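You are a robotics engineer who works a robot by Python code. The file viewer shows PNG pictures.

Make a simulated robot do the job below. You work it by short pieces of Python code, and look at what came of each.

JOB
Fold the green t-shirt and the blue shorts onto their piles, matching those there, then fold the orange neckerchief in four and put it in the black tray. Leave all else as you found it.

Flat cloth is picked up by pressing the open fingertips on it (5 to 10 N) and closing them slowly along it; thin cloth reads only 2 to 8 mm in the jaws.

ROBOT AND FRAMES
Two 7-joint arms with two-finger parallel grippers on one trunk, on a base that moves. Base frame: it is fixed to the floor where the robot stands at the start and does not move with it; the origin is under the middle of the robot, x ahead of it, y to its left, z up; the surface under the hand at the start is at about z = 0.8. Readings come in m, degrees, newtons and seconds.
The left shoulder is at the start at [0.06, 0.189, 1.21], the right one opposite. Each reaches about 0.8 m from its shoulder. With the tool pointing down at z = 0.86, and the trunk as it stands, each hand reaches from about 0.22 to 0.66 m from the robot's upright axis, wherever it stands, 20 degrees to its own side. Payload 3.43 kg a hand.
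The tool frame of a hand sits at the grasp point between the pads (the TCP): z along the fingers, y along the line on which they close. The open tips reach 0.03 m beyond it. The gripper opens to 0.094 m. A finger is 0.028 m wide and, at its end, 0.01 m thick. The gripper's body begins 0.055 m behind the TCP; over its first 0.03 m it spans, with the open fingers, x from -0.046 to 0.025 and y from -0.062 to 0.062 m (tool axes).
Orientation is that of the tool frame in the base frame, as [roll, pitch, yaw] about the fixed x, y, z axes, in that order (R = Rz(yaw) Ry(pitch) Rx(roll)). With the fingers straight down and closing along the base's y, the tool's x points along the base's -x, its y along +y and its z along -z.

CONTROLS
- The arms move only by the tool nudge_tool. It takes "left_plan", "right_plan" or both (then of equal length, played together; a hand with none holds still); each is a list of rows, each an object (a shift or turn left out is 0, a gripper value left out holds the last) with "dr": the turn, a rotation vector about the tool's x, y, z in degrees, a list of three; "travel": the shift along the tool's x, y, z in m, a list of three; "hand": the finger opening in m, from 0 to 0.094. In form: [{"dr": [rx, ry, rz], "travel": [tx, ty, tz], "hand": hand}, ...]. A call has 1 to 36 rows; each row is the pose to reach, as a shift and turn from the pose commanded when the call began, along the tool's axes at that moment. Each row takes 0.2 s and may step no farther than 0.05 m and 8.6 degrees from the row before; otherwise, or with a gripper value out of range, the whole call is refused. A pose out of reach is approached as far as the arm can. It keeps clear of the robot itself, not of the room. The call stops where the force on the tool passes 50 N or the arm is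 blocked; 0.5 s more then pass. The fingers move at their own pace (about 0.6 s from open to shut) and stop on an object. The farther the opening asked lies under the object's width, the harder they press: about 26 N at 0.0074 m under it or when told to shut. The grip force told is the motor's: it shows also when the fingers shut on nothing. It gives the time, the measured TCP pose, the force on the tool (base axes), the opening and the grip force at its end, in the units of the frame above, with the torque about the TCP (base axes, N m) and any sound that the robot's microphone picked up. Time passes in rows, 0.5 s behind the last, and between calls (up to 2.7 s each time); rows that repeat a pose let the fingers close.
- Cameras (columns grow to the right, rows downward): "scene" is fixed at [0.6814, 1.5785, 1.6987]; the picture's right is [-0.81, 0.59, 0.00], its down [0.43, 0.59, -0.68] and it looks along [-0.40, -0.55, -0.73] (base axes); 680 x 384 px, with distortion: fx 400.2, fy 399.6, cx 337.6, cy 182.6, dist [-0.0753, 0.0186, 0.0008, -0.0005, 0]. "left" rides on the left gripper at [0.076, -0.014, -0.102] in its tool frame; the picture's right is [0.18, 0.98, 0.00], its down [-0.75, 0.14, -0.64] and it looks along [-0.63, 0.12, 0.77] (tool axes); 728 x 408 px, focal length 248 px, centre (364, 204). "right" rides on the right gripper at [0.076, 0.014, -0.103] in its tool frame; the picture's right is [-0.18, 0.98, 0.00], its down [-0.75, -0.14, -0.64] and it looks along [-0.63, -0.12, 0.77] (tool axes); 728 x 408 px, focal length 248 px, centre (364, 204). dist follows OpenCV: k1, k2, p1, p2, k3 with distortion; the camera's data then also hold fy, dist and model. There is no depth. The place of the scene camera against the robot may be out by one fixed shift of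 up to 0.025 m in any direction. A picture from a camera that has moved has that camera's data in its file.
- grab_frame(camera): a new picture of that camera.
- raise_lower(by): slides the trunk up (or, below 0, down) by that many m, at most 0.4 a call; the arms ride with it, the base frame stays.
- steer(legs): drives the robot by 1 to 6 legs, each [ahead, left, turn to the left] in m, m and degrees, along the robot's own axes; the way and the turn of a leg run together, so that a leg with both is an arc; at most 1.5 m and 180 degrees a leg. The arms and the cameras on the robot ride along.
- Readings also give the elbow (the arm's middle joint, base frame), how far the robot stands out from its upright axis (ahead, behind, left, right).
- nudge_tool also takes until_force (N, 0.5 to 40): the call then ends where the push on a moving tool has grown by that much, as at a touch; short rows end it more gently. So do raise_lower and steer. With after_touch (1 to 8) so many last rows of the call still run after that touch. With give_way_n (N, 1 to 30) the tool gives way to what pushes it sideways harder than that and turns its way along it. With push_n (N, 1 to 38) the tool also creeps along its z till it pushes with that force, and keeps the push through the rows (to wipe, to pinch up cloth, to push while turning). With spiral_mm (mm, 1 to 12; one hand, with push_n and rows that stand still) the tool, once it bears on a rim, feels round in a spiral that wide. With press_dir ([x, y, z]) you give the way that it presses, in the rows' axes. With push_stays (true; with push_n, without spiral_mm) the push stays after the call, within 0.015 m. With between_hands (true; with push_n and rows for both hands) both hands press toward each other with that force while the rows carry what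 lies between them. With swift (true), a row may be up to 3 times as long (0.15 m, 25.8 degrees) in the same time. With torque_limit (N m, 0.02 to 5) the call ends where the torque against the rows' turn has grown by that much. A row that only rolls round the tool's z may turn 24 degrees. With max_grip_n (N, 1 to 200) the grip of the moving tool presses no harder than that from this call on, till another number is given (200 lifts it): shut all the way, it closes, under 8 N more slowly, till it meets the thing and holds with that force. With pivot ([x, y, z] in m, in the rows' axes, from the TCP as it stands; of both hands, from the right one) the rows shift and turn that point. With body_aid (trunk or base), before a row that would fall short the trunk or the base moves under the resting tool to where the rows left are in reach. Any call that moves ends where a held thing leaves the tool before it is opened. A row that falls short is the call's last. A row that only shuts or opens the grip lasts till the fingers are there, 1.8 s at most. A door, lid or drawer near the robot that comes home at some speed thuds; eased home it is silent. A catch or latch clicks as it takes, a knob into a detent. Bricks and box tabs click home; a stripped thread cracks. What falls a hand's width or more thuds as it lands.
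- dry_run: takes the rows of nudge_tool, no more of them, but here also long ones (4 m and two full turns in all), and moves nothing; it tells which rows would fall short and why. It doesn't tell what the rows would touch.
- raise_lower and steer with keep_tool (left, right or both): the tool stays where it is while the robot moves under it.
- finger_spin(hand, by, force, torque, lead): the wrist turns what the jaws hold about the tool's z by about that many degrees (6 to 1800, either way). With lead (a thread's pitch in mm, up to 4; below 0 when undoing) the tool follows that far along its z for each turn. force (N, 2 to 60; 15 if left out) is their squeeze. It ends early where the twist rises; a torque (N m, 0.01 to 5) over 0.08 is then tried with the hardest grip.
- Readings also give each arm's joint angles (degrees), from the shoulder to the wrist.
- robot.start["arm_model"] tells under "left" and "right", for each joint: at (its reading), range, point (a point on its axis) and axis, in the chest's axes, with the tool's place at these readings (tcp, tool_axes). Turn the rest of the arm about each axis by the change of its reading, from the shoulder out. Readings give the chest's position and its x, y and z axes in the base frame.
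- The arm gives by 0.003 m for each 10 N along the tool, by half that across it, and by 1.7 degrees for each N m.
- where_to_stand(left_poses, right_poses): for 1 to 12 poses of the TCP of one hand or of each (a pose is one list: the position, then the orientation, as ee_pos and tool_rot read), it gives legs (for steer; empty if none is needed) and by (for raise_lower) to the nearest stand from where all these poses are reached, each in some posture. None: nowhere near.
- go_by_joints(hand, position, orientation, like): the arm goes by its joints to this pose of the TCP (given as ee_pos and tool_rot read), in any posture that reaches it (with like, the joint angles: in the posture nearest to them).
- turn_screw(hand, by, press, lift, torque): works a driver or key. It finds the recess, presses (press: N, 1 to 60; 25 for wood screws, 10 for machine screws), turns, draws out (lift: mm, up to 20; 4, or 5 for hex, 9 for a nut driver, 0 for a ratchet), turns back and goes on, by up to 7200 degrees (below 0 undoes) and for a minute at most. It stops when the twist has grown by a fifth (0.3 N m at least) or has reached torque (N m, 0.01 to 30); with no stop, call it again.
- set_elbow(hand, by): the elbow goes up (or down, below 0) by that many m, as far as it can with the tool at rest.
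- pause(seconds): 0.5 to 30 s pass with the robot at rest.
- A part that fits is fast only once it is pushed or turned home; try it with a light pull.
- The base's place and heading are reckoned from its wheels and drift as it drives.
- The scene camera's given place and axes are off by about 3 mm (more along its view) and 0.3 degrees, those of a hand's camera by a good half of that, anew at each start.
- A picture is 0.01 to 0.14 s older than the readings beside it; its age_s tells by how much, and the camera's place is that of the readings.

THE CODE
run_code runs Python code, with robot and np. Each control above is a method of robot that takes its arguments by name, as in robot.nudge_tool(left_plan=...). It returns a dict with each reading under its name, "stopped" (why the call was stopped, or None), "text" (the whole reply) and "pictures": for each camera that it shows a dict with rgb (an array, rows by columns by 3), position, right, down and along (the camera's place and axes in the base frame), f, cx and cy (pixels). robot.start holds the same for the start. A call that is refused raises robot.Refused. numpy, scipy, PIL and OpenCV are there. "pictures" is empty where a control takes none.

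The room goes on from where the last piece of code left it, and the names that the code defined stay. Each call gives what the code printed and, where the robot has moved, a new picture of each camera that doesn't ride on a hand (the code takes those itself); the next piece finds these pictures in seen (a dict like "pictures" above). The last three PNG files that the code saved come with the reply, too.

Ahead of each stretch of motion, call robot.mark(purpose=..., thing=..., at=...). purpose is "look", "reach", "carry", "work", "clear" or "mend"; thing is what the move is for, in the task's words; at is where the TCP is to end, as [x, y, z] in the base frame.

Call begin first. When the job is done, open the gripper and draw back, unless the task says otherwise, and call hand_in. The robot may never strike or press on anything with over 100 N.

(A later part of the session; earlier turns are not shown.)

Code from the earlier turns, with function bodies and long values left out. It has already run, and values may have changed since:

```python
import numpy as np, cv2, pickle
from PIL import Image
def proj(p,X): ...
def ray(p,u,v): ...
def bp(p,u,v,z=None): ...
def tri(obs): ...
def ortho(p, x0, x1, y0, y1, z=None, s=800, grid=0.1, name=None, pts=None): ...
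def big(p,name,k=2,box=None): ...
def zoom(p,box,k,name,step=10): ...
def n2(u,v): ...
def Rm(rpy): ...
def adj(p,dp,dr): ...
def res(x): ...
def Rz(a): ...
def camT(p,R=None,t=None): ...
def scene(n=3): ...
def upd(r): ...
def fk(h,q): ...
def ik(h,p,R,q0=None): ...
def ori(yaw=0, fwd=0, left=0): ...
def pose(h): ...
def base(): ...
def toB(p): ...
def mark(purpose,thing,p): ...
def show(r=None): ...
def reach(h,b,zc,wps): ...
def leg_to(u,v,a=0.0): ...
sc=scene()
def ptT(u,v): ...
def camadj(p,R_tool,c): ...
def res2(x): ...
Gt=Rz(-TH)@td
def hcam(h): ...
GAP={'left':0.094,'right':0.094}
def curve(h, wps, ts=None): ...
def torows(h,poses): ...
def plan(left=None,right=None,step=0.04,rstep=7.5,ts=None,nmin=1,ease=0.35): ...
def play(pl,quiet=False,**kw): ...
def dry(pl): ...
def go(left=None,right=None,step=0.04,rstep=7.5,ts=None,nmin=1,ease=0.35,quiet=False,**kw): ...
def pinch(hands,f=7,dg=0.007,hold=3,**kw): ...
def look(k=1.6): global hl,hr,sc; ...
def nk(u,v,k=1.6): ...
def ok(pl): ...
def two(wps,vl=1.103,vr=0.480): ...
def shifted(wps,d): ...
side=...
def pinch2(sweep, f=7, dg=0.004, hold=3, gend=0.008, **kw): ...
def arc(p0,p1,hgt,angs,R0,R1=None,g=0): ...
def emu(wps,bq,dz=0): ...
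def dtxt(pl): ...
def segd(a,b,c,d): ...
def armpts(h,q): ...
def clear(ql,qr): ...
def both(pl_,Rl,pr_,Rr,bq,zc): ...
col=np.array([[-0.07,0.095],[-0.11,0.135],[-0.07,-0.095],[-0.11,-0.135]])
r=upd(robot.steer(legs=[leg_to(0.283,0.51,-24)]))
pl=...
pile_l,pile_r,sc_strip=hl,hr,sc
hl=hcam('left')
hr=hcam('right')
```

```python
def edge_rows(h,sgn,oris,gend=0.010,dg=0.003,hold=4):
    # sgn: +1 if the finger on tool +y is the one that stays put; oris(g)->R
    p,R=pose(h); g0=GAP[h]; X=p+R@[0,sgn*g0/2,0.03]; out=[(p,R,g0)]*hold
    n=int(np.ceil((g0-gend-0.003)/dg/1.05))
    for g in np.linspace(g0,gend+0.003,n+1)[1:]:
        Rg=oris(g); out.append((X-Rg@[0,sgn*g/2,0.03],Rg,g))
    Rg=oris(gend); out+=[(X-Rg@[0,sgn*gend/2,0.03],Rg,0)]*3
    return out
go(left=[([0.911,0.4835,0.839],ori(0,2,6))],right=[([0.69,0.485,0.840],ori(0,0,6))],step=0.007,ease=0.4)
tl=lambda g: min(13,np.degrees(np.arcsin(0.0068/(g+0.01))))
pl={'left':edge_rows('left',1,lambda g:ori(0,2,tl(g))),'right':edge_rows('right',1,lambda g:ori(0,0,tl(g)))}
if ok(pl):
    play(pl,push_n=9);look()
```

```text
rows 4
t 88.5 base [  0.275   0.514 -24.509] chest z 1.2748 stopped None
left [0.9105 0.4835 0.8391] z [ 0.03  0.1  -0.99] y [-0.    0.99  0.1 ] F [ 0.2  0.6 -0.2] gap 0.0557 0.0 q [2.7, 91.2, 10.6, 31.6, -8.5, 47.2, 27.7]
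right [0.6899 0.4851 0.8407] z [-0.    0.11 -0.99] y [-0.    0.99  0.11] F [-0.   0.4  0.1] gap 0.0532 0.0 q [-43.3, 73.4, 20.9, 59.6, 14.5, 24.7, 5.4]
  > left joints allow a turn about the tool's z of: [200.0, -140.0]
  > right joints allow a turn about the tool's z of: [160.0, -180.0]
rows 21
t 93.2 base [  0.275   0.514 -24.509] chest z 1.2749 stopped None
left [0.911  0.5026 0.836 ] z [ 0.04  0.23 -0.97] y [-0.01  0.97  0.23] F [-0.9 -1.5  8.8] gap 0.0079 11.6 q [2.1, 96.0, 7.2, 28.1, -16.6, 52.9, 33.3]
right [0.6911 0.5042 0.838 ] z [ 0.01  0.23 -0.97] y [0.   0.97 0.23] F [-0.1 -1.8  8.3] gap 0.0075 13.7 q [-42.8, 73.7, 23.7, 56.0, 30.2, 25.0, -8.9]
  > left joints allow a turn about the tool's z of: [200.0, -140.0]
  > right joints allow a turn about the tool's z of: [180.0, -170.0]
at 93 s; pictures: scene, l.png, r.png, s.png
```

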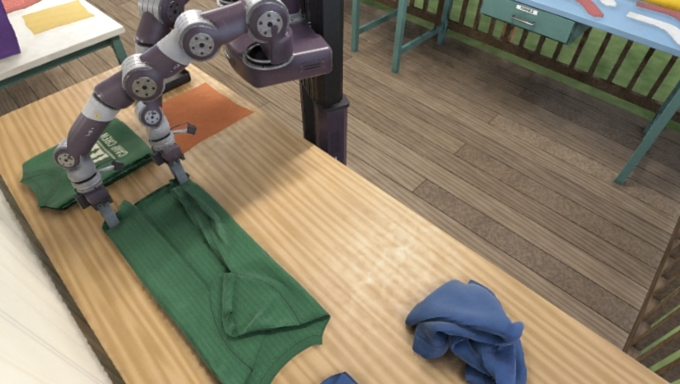

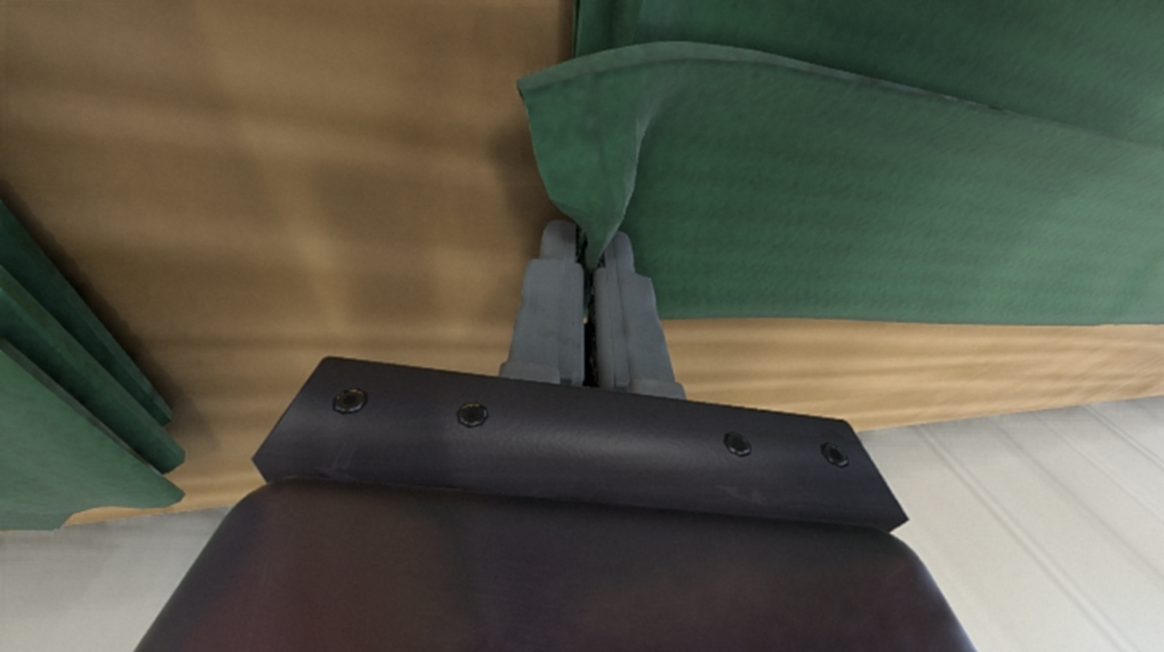

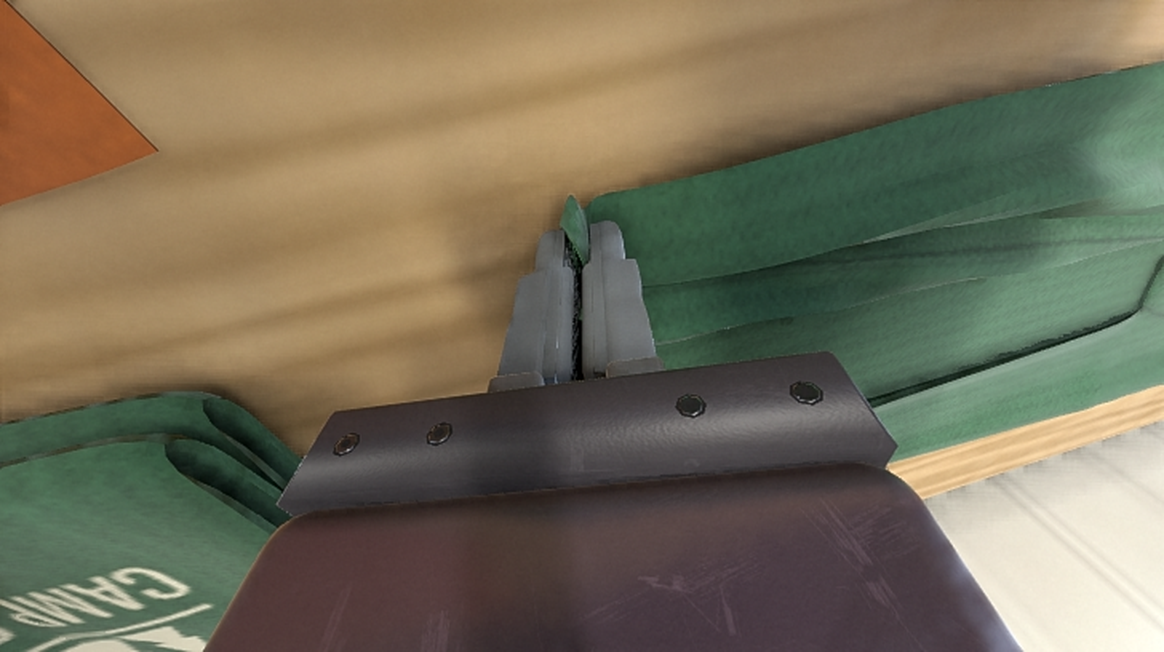

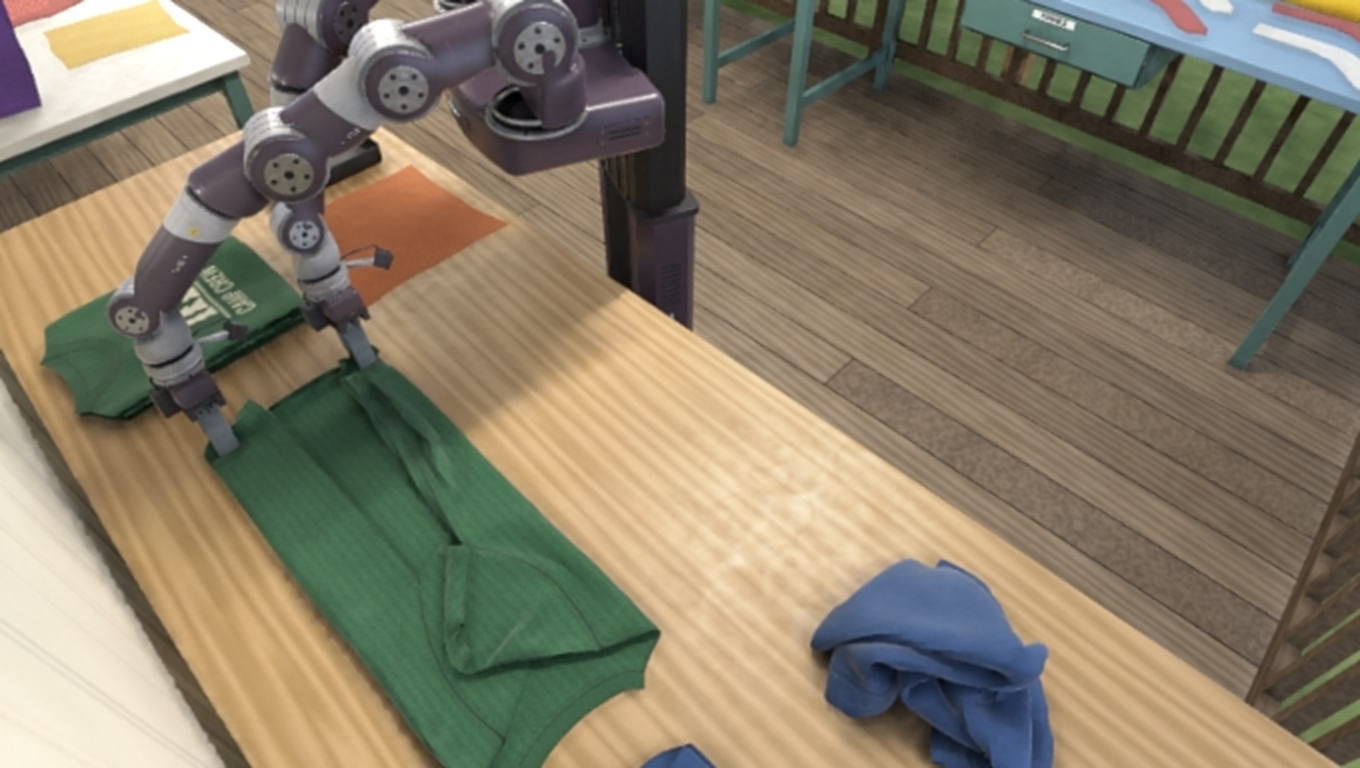

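```python
mark('work','green t-shirt',[0.912,1.05,0.86])
for t in(2,5,8):
    pl=plan(left=[([0.912,0.515,0.91],ori(0,(t+2)/2,10),0),([0.912,0.50,1.005],ori(0,t,0),0)],right=[([0.69,0.515,0.91],ori(0,0,10),0),([0.688,0.50,1.005],ori(0,0,0),0)],step=0.025,ease=0.6)
    if ok(pl):
        print('tilt',t);play(pl);look();ortho(sc,0.55,1.05,0.35,1.3,s=1200,grid=0.05,name='o.png');break
```

```text
tilt 2
rows 11
t 95.9 base [  0.275   0.514 -24.509] chest z 1.2741 stopped None
left [0.9114 0.502  1.002 ] z [ 0.03 -0.01 -1.  ] y [ 0.    1.   -0.01] F [-1.2  0.6  0. ] gap 0.0077 10.5 q [7.0, 58.2, 14.5, 61.6, -0.5, 43.8, 17.8]
right [0.6881 0.5019 1.0014] z [-0.   -0.01 -1.  ] y [ 0.    1.   -0.01] F [ 1.3  0.5 -0.4] gap 0.0051 26.1 q [-48.0, 49.4, 19.1, 74.9, -0.5, 36.9, 23.9]
  > left joints allow a turn about the tool's z of: [190.0, -150.0]
  > right joints allow a turn about the tool's z of: [150.0, -190.0]
at 96 s; pictures: scene, r.png, s.png, o.png
```

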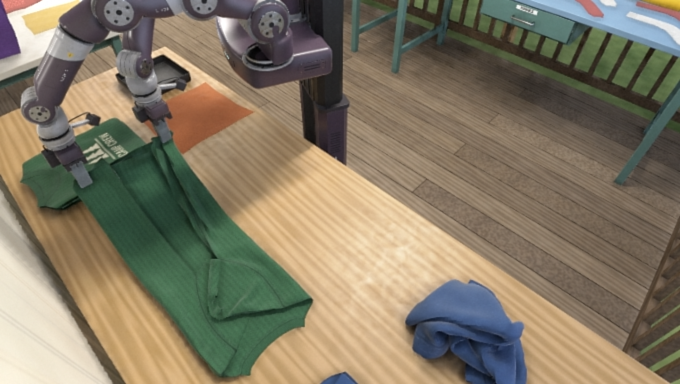

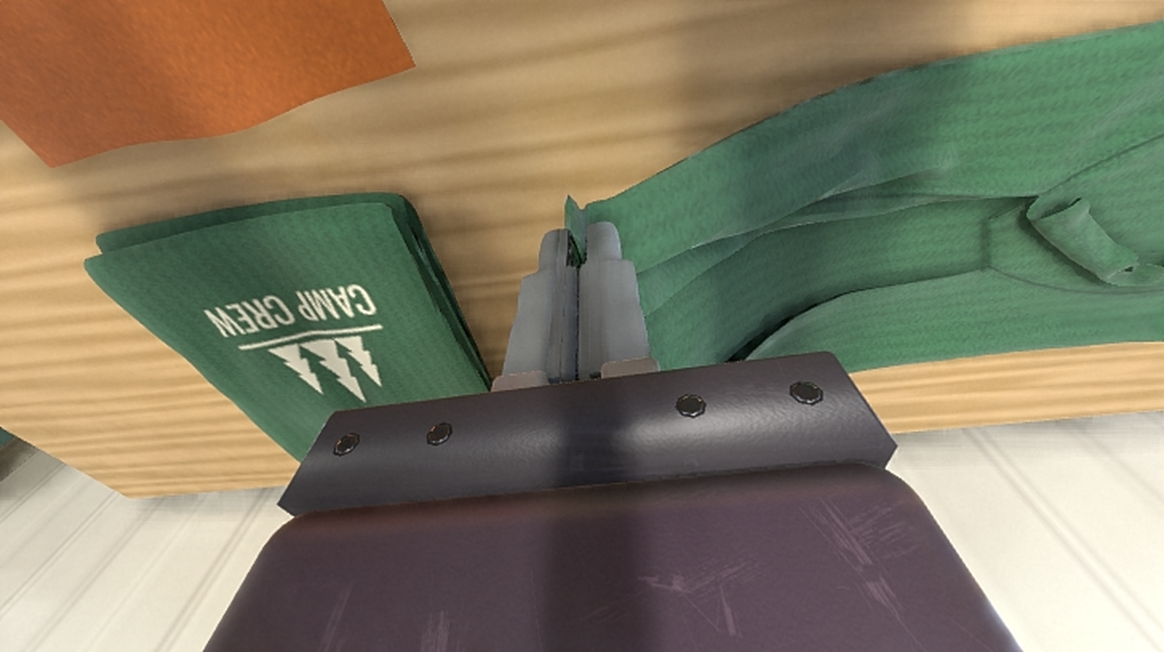

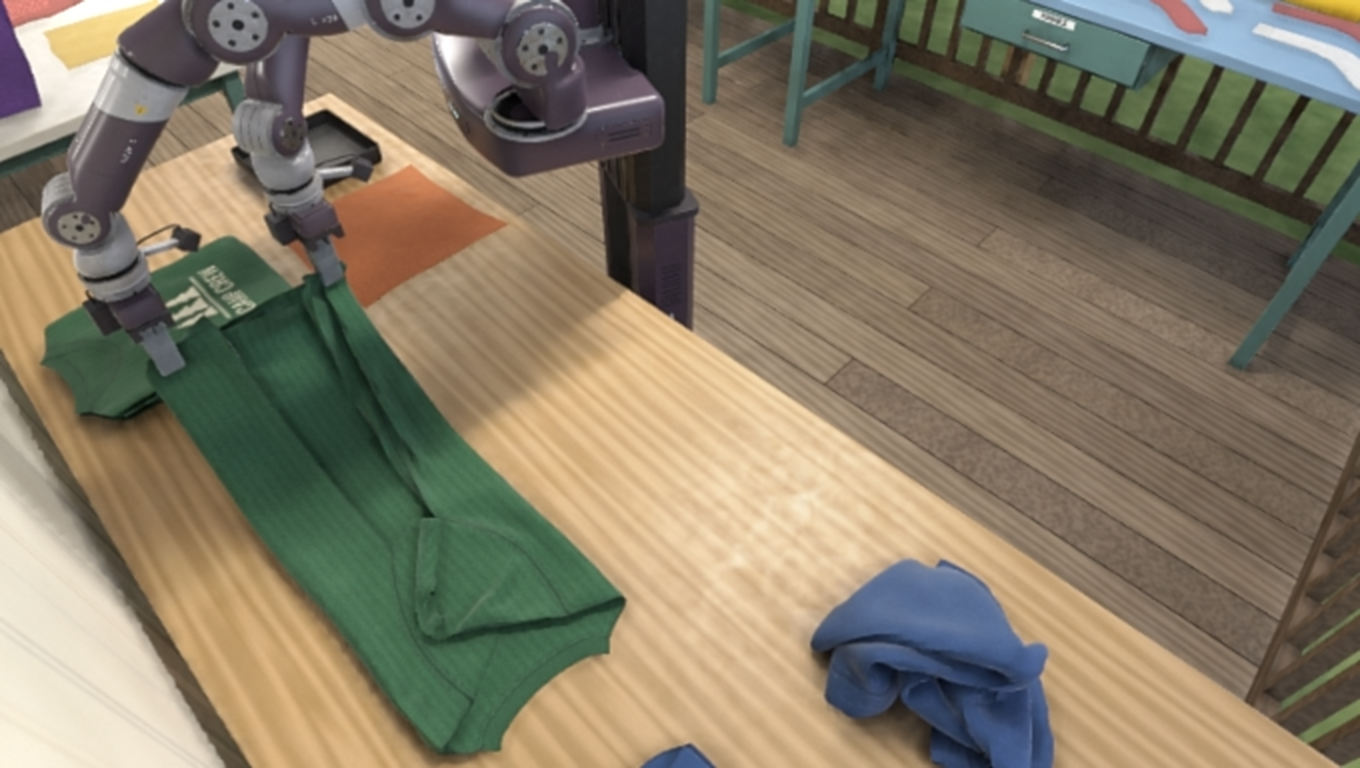

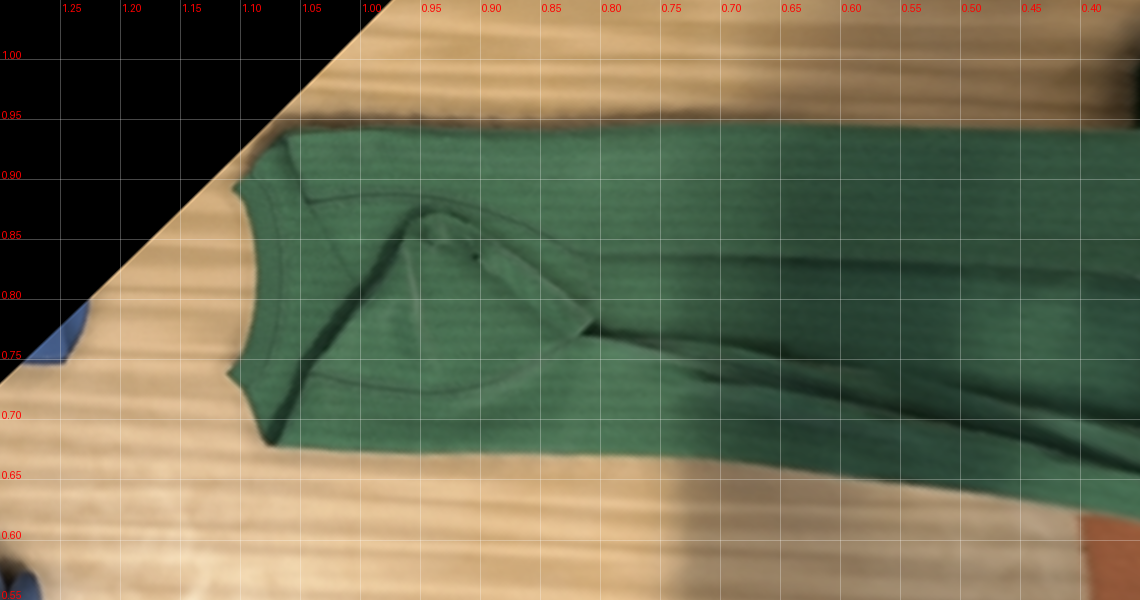

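```python
pile_r2=hr
b=base()
r=upd(robot.steer(legs=[leg_to(b[0]+0.003,b[1]+0.40,b[2])]));show(r);look();ortho(sc,0.55,1.05,0.45,1.3,s=1300,grid=0.05,name='o.png')
```

```text
t 99.0 base [  0.286   0.917 -24.809] chest z 1.274 stopped None
left [0.9182 0.9074 1.0016] z [ 0.03 -0.01 -1.  ] y [ 0.    1.   -0.01] F [-1.   0.3  0.4] gap 0.0077 10.4 q [7.0, 58.2, 14.5, 61.6, -0.4, 43.8, 17.8]
right [0.6943 0.9075 1.0009] z [-0.   -0.01 -1.  ] y [ 0.    1.   -0.01] F [ 0.9  0.  -0.2] gap 0.0053 26.0 q [-48.1, 49.4, 19.1, 74.8, -0.5, 36.9, 23.9]
at 102 s; pictures: scene, r.png, s.png, o.png
```

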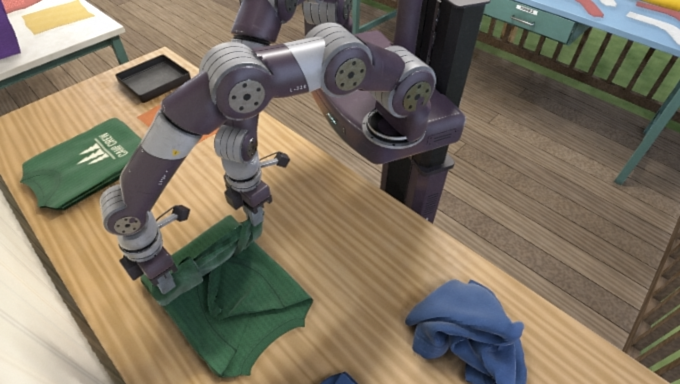

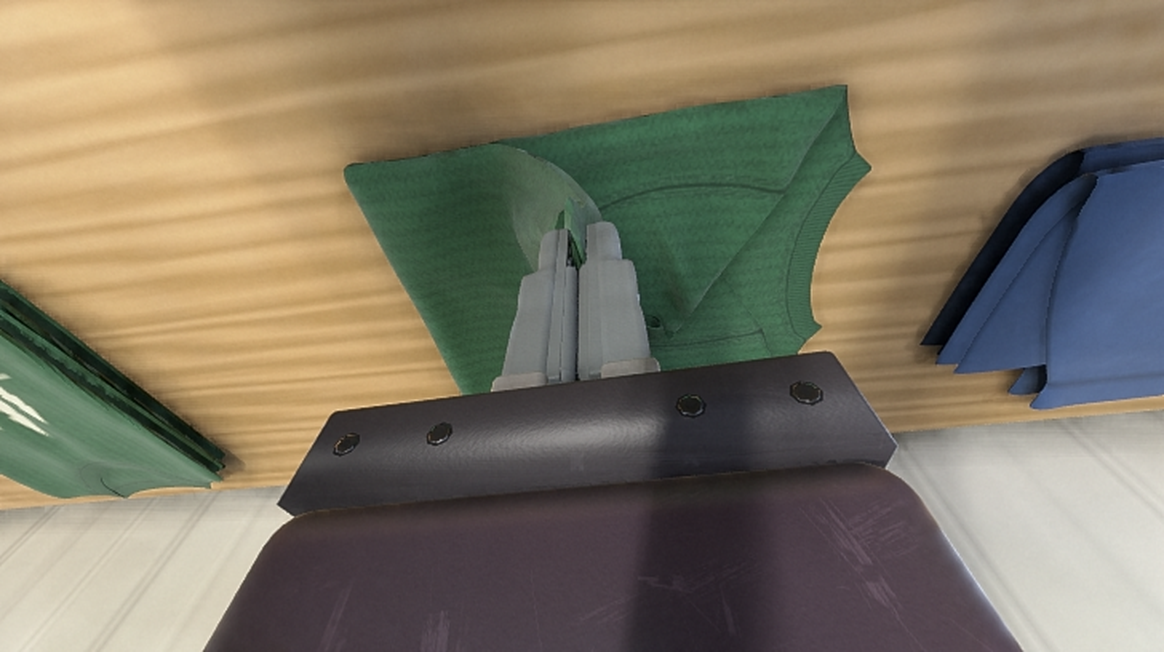

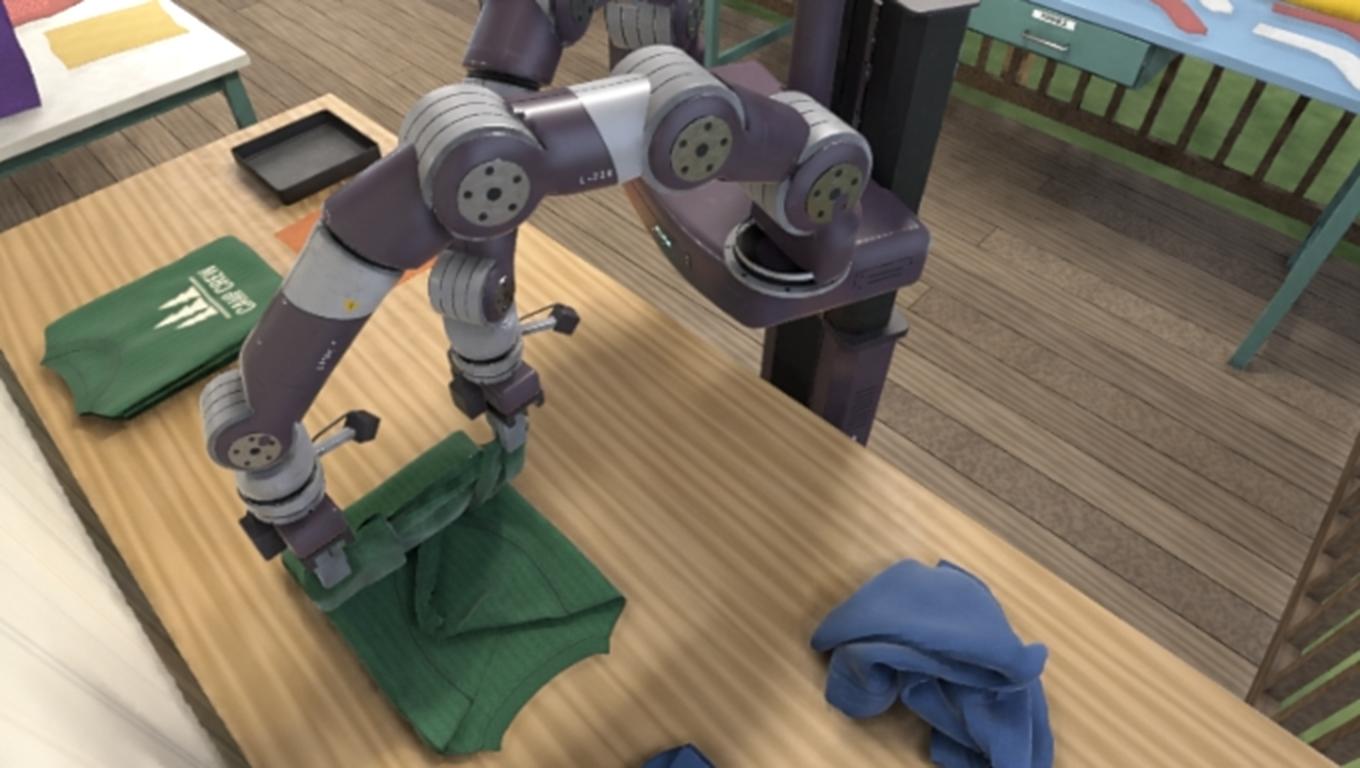

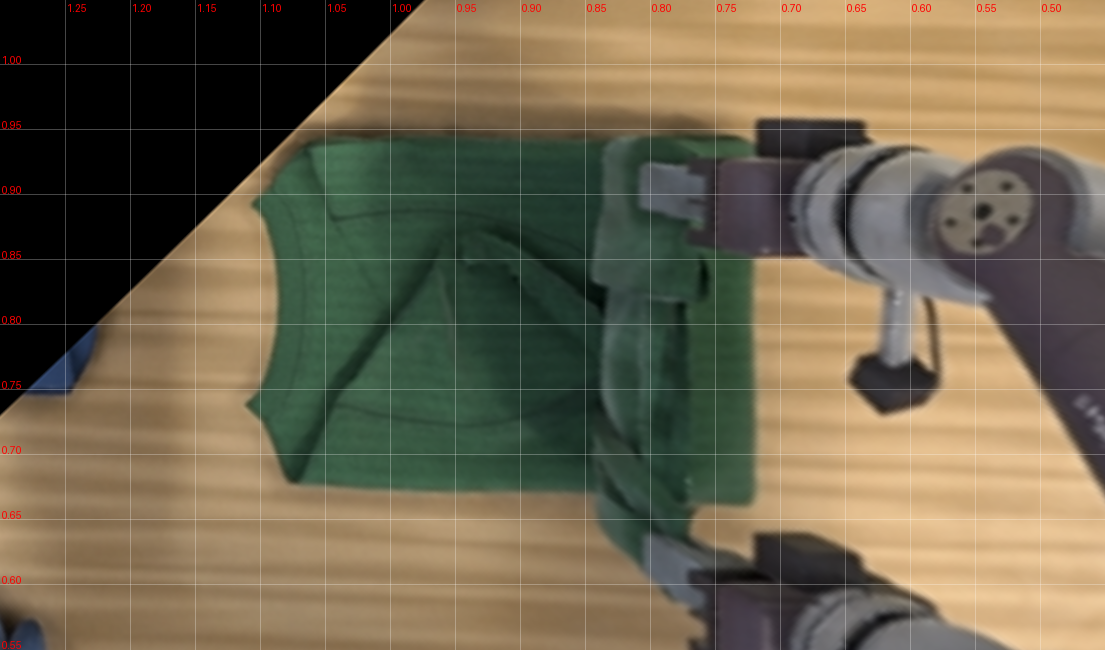

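```python
for uv in[(846,86),(871,168),(822,327),(345,168)]: print(np.round(bp(hr,*nk(*uv),0.806),3))
for uv in[(625,599),(609,652),(499,749)]: print(np.round(bp(sc,*n2(*uv),0.806),3))
print(tri([(hr,*nk(345,168)),(sc,*n2(462,430))]))
big(hl,'l.png',1.6)
ortho(hr,0.68,1.1,1.15,1.5,s=2000,z=0.82,grid=0.05,name='o.png'); shorts_r=hr; shorts_l=hl
```

```text
[0.688 1.075 0.806]
[0.746 1.104 0.806]
[0.898 1.098 0.806]
[0.676 0.722 0.806]
[0.68  1.078 0.806]
[0.738 1.112 0.806]
[0.893 1.106 0.806]
(array([0.67004261, 0.74299362, 0.83158151]), [array([ 2.8, -1.7]), array([-1. , -0.9])])
at 102 s; pictures: l.png, o.png
```

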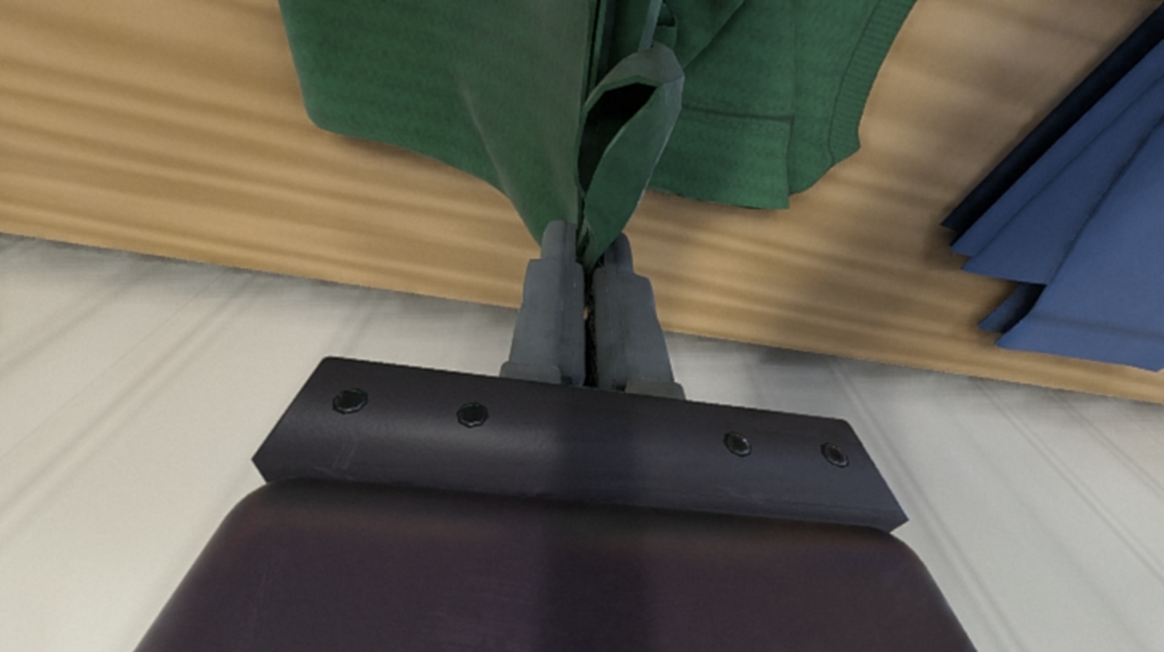

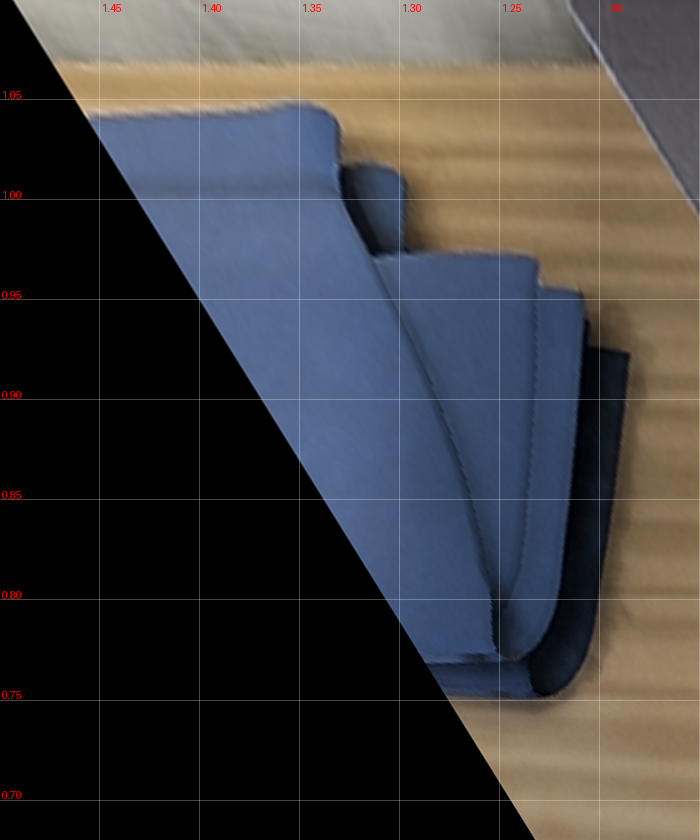

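```python
Gt=Gt+np.array([-0.004,0.005,0])
mark('work','green t-shirt',[0.915,1.02,0.855])
pl=plan(left=[([0.915,0.975,0.945],ori(0,2,-3),0),([0.915,1.012,0.885],ori(0,2,-5),0),([0.915,1.022,0.856],ori(0,2,-5),0)],right=[([0.693,0.975,0.945],ori(0,0,-3),0),([0.694,1.012,0.885],ori(0,0,-5),0),([0.694,1.022,0.856],ori(0,0,-5),0)],step=0.022,ease=0.6)
if ok(pl):
    play(pl);look();ortho(sc,0.55,1.05,0.6,1.3,z=0.815,s=1500,grid=0.05,name='o.png')
```

```text
rows 14
t 106.7 base [  0.282   0.922 -24.809] chest z 1.274 stopped None
left [0.9153 1.0227 0.8561] z [ 0.03 -0.09 -1.  ] y [ 0.    1.   -0.09] F [-1.2 -0.3  0.9] gap 0.0077 10.9 q [21.3, 77.1, 16.9, 51.3, 8.9, 32.9, -4.1]
right [0.6941 1.0212 0.8569] z [ 0.   -0.09 -1.  ] y [-0.    1.   -0.09] F [ 0.7 -0.   1.3] gap 0.0053 26.3 q [-60.3, 90.9, 5.2, 36.7, -5.2, 50.0, 39.0]
  > left joints allow a turn about the tool's z of: [170.0, -170.0]
  > right joints allow a turn about the tool's z of: [130.0, -210.0]
at 107 s; pictures: scene, r.png, s.png, o.png
```

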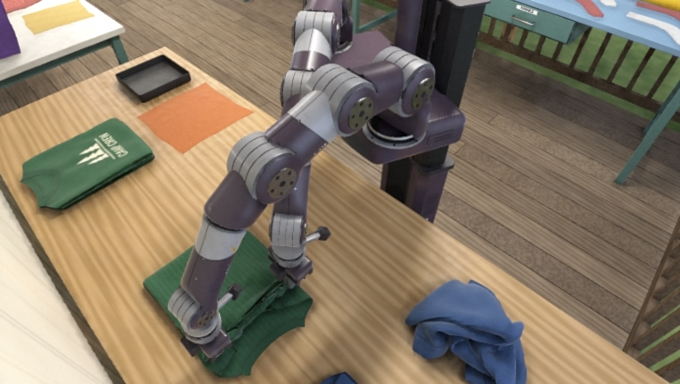

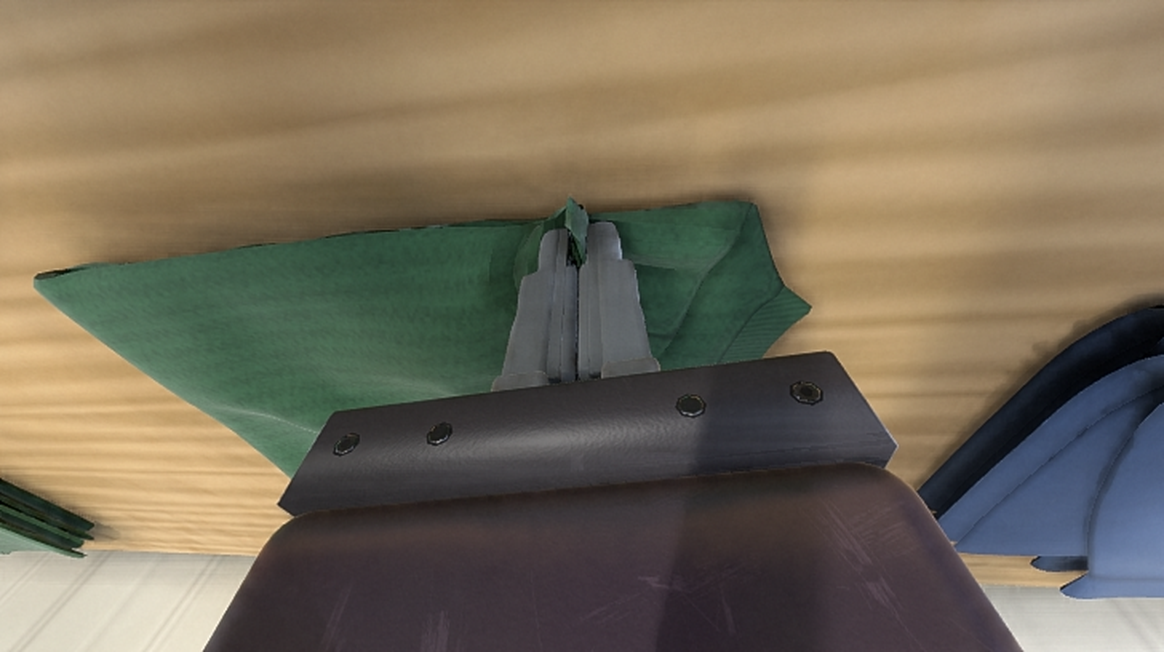

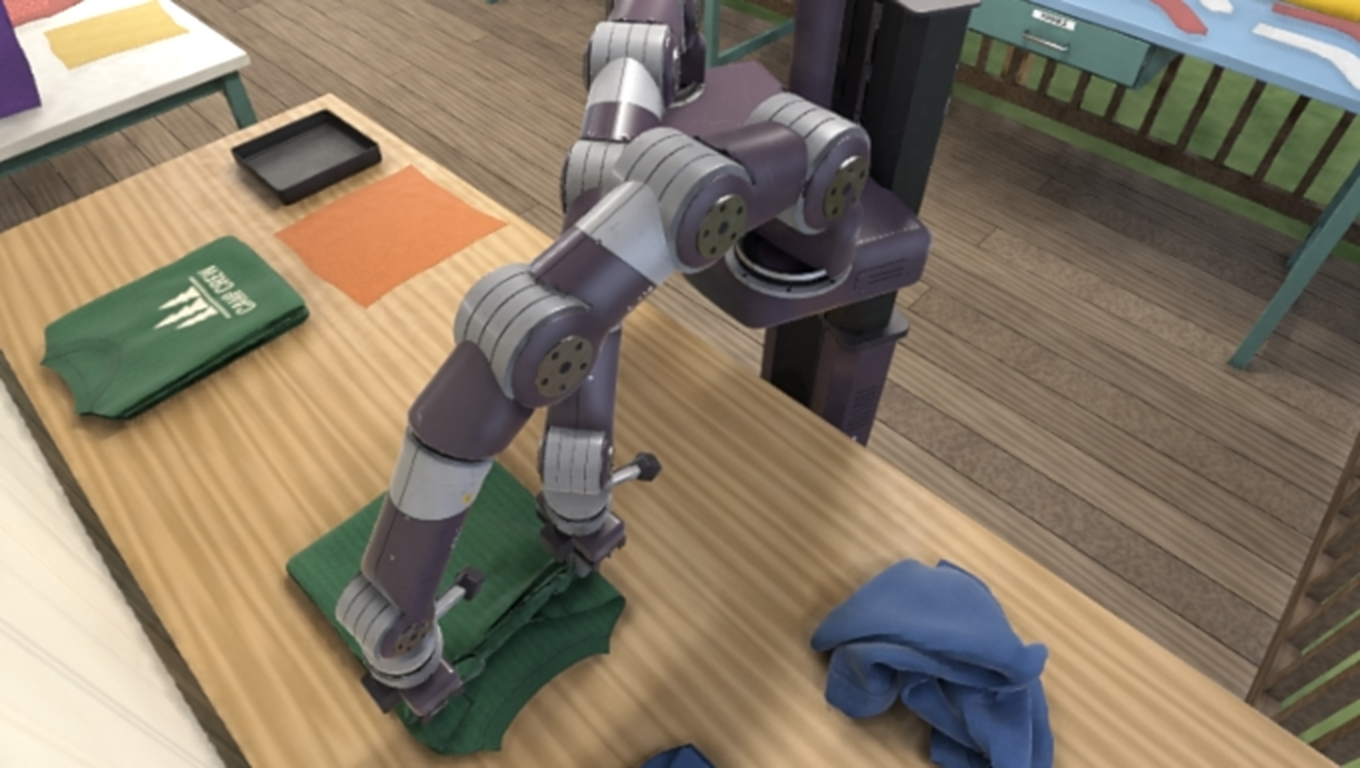

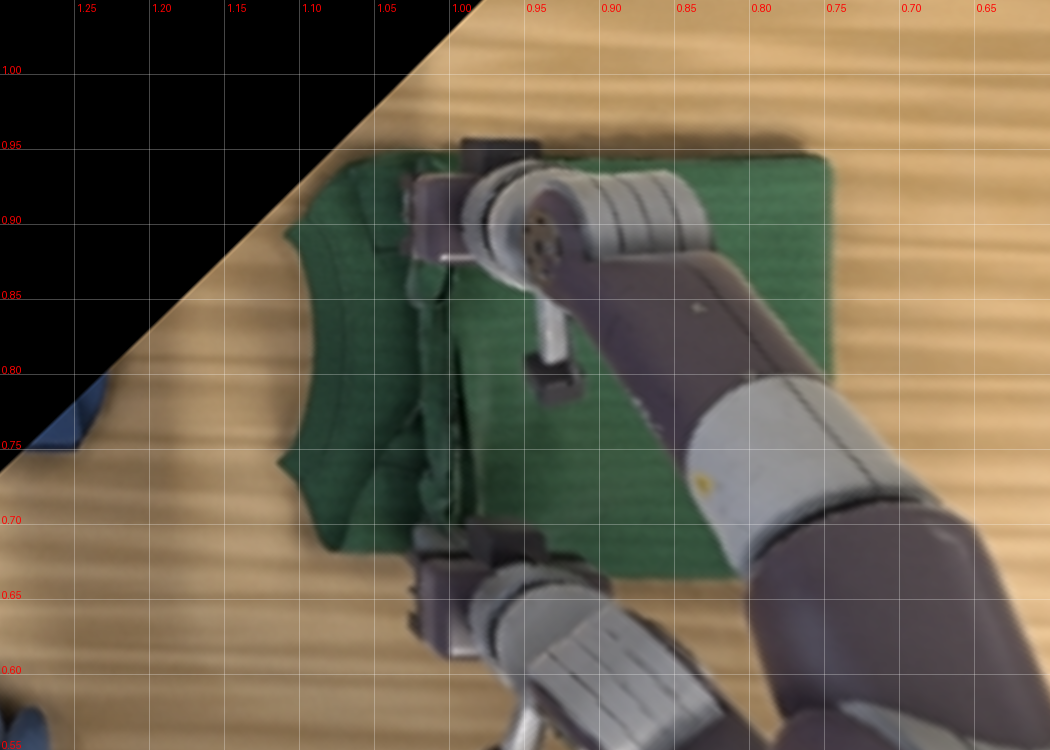

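```python
mark('clear','green t-shirt',[0.915,1.0,0.93])
def fw(u,t): return [([u,1.028,0.855],ori(0,t,-1),0.024),([u,1.085,0.852],ori(0,t,12),0.028),([u,1.085,0.88],ori(0,t,12),0.04),([u,1.02,0.94],ori(0,t,6),0.06),([u,0.91,0.94],ori(0,t,6),0.07)]
pl=plan(left=fw(0.912,2),right=fw(0.696,0),ts=[3,9,11,14,17],step=0.045,ease=0,nmin=17)
if ok(pl):
    play(pl);look();ortho(sc,0.55,1.05,0.6,1.3,z=0.815,s=1500,grid=0.05,name='o.png')
    side([big(hl,'l.png',1.3),big(hr,'r.png',1.3)],'qq.png');big(sc,'s2.png',2);Image.open('o.png').save('o2.png')
```

```text
DRY 17 right hand would fall short: row 8, 9 (row 8: the arm would meet the robot's body; short by 0.01 m and 2.0 degrees; another posture of the arm reaches the last pose; with body_aid the robot looks for a place from which the rows are in reach)
at 107 s; pictures: scene
```

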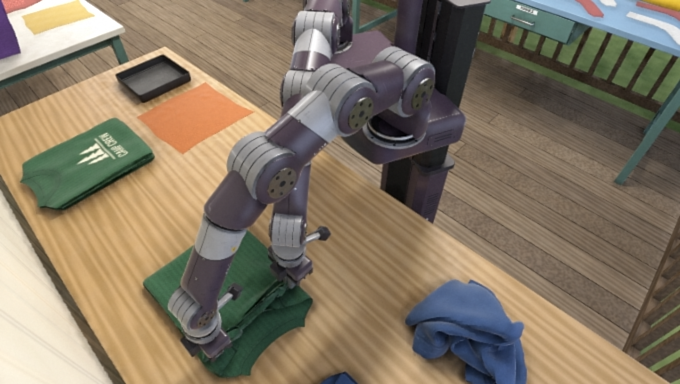

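```python
def fw(u,t,a): return [([u,1.028,0.855],ori(0,t,0),0.024),([u,1.078,0.852],ori(0,t,a),0.028),([u,1.078,0.88],ori(0,t,a),0.04),([u,1.02,0.94],ori(0,t,8),0.06),([u,0.91,0.94],ori(0,t,6),0.07)]
for a in(16,20,24):
    pl=plan(left=fw(0.912,2,14),right=fw(0.696,0,a),ts=[3,9,11,14,17],step=0.045,ease=0,nmin=17)
    if ok(pl):
        play(pl);look();ortho(sc,0.55,1.05,0.6,1.3,z=0.815,s=1500,grid=0.05,name='o.png')
        side([big(hl,'l.png',1.3),big(hr,'r.png',1.3)],'qq.png');big(sc,'s2.png',2);Image.open('o.png').save('o2.png');break
```

```text
rows 17
t 111.1 base [  0.282   0.922 -24.809] chest z 1.2742 stopped None
left [0.9116 0.9088 0.9394] z [ 0.03  0.11 -0.99] y [-0.01  0.99  0.11] F [0.  0.  0.5] gap 0.0702 0.1 q [4.2, 68.1, 15.2, 53.2, -9.3, 44.0, 27.5]
right [0.6951 0.9094 0.9398] z [ 0.    0.1  -0.99] y [0.   0.99 0.1 ] F [-0.1  0.2 -0.1] gap 0.0695 0.1 q [-45.2, 55.8, 24.2, 68.5, 11.2, 29.7, 10.9]
  > left joints allow a turn about the tool's z of: [200.0, -140.0]
  > right joints allow a turn about the tool's z of: [160.0, -180.0]
at 111 s; pictures: scene, qq.png, s2.png, o2.png
```

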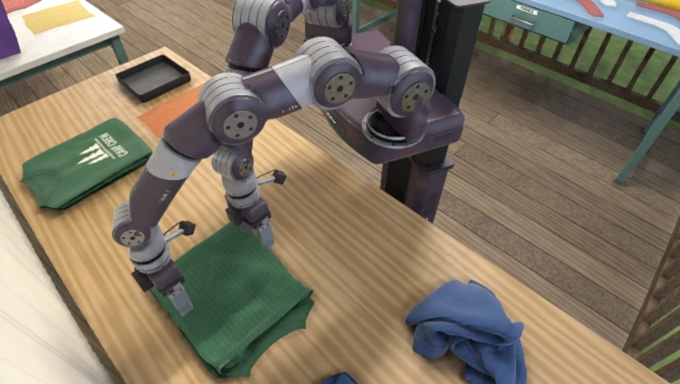

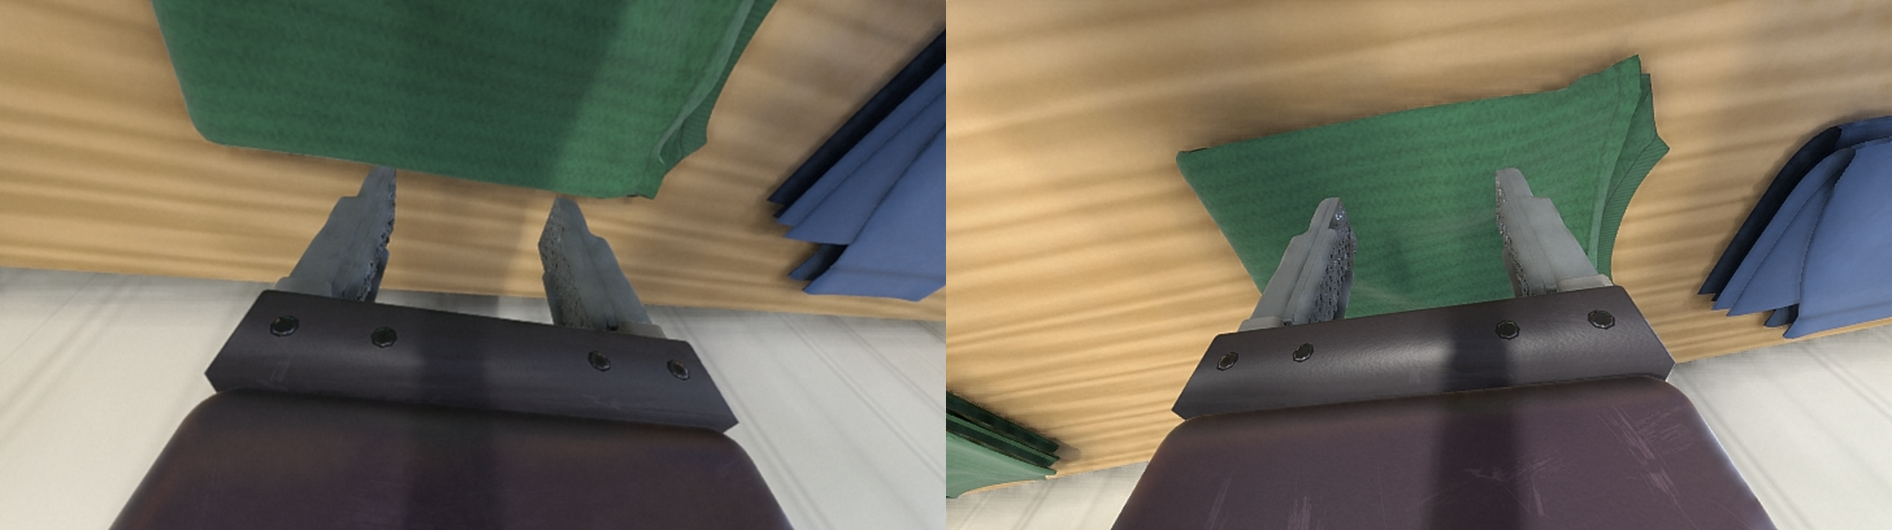

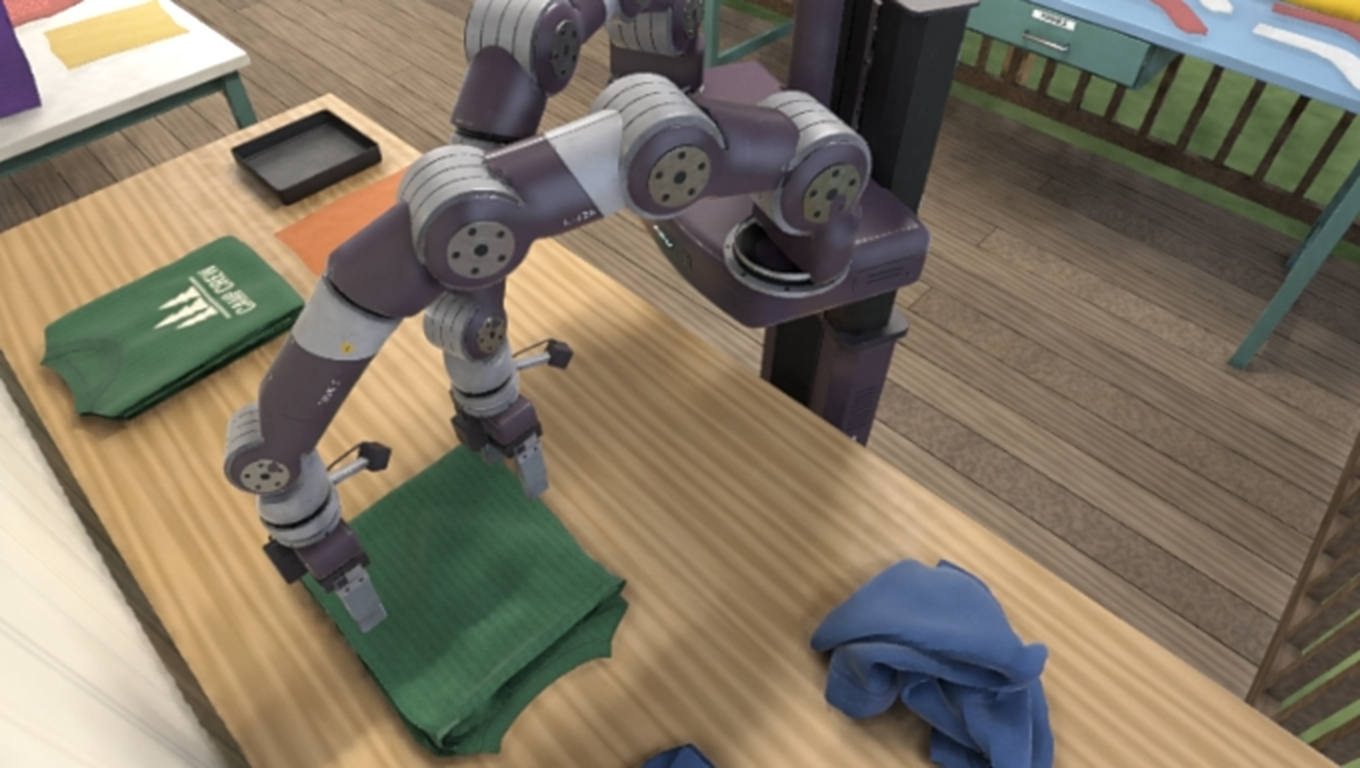

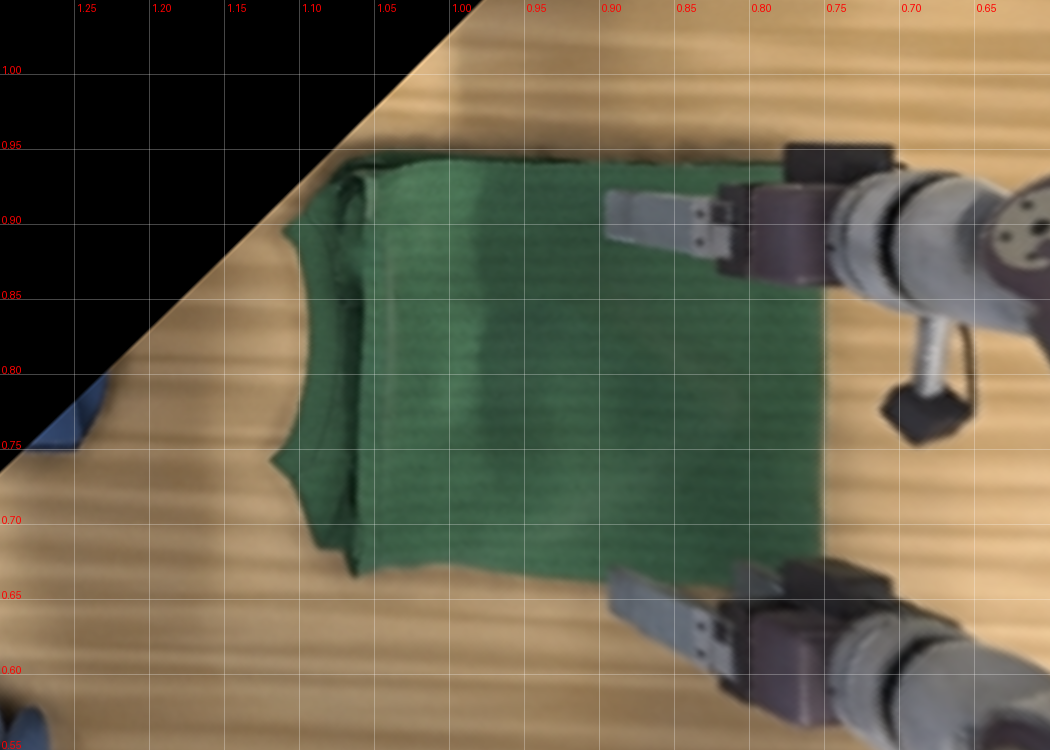

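```python
mark('reach','green t-shirt',[0.913,0.767,0.842])
r=upd(robot.steer(legs=[leg_to(0.282,0.775,-24.8)]));show(r)
pl=plan(left=[([0.913,0.767,0.872],ori(0,2,12),0.057)],right=[([0.693,0.767,0.872],ori(0,0,12),0.057)],step=0.025,ease=0.5)
if ok(pl):
    play(pl);hl=hcam('left');hr=hcam('right')
    side([big(hl,'l.png',1.3),big(hr,'r.png',1.3)],'qq.png')
    side([ortho(hl,0.75,1.05,0.66,0.92,z=0.813,s=2200,grid=0.02),ortho(hr,0.58,0.88,0.66,0.92,z=0.813,s=2200,grid=0.02)],'o.png')
    Image.open('qq.png').save('q2.png');Image.open('o.png').save('o2.png')
```

```text
t 113.1 base [  0.281   0.774 -24.809] chest z 1.274 stopped None
left [0.9102 0.764  0.9393] z [ 0.04  0.11 -0.99] y [-0.01  0.99  0.11] F [0.1 0.1 0.2] gap 0.0702 0.1 q [4.1, 67.8, 15.5, 53.6, -9.7, 43.3, 27.9]
right [0.6941 0.7649 0.9398] z [ 0.    0.1  -0.99] y [0.   0.99 0.1 ] F [ 0.2 -0.1  0.2] gap 0.0695 0.0 q [-45.2, 55.8, 24.2, 68.4, 11.1, 29.7, 11.0]
rows 4
t 114.8 base [  0.281   0.775 -24.809] chest z 1.274 stopped None
left [0.913  0.767  0.8722] z [ 0.03  0.21 -0.98] y [-0.    0.98  0.21] F [-0.3  0.6  0.2] gap 0.0561 0.1 q [2.5, 84.7, 10.2, 40.1, -15.8, 48.7, 33.0]
right [0.693  0.7669 0.8717] z [-0.    0.2  -0.98] y [-0.    0.98  0.2 ] F [0.  0.2 0. ] gap 0.0565 0.0 q [-43.0, 66.0, 26.6, 59.8, 26.0, 26.2, -5.0]
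  > left joints allow a turn about the tool's z of: [200.0, -140.0]
  > right joints allow a turn about the tool's z of: [180.0, -170.0]
at 115 s; pictures: scene, o.png, q2.png, o2.png
```

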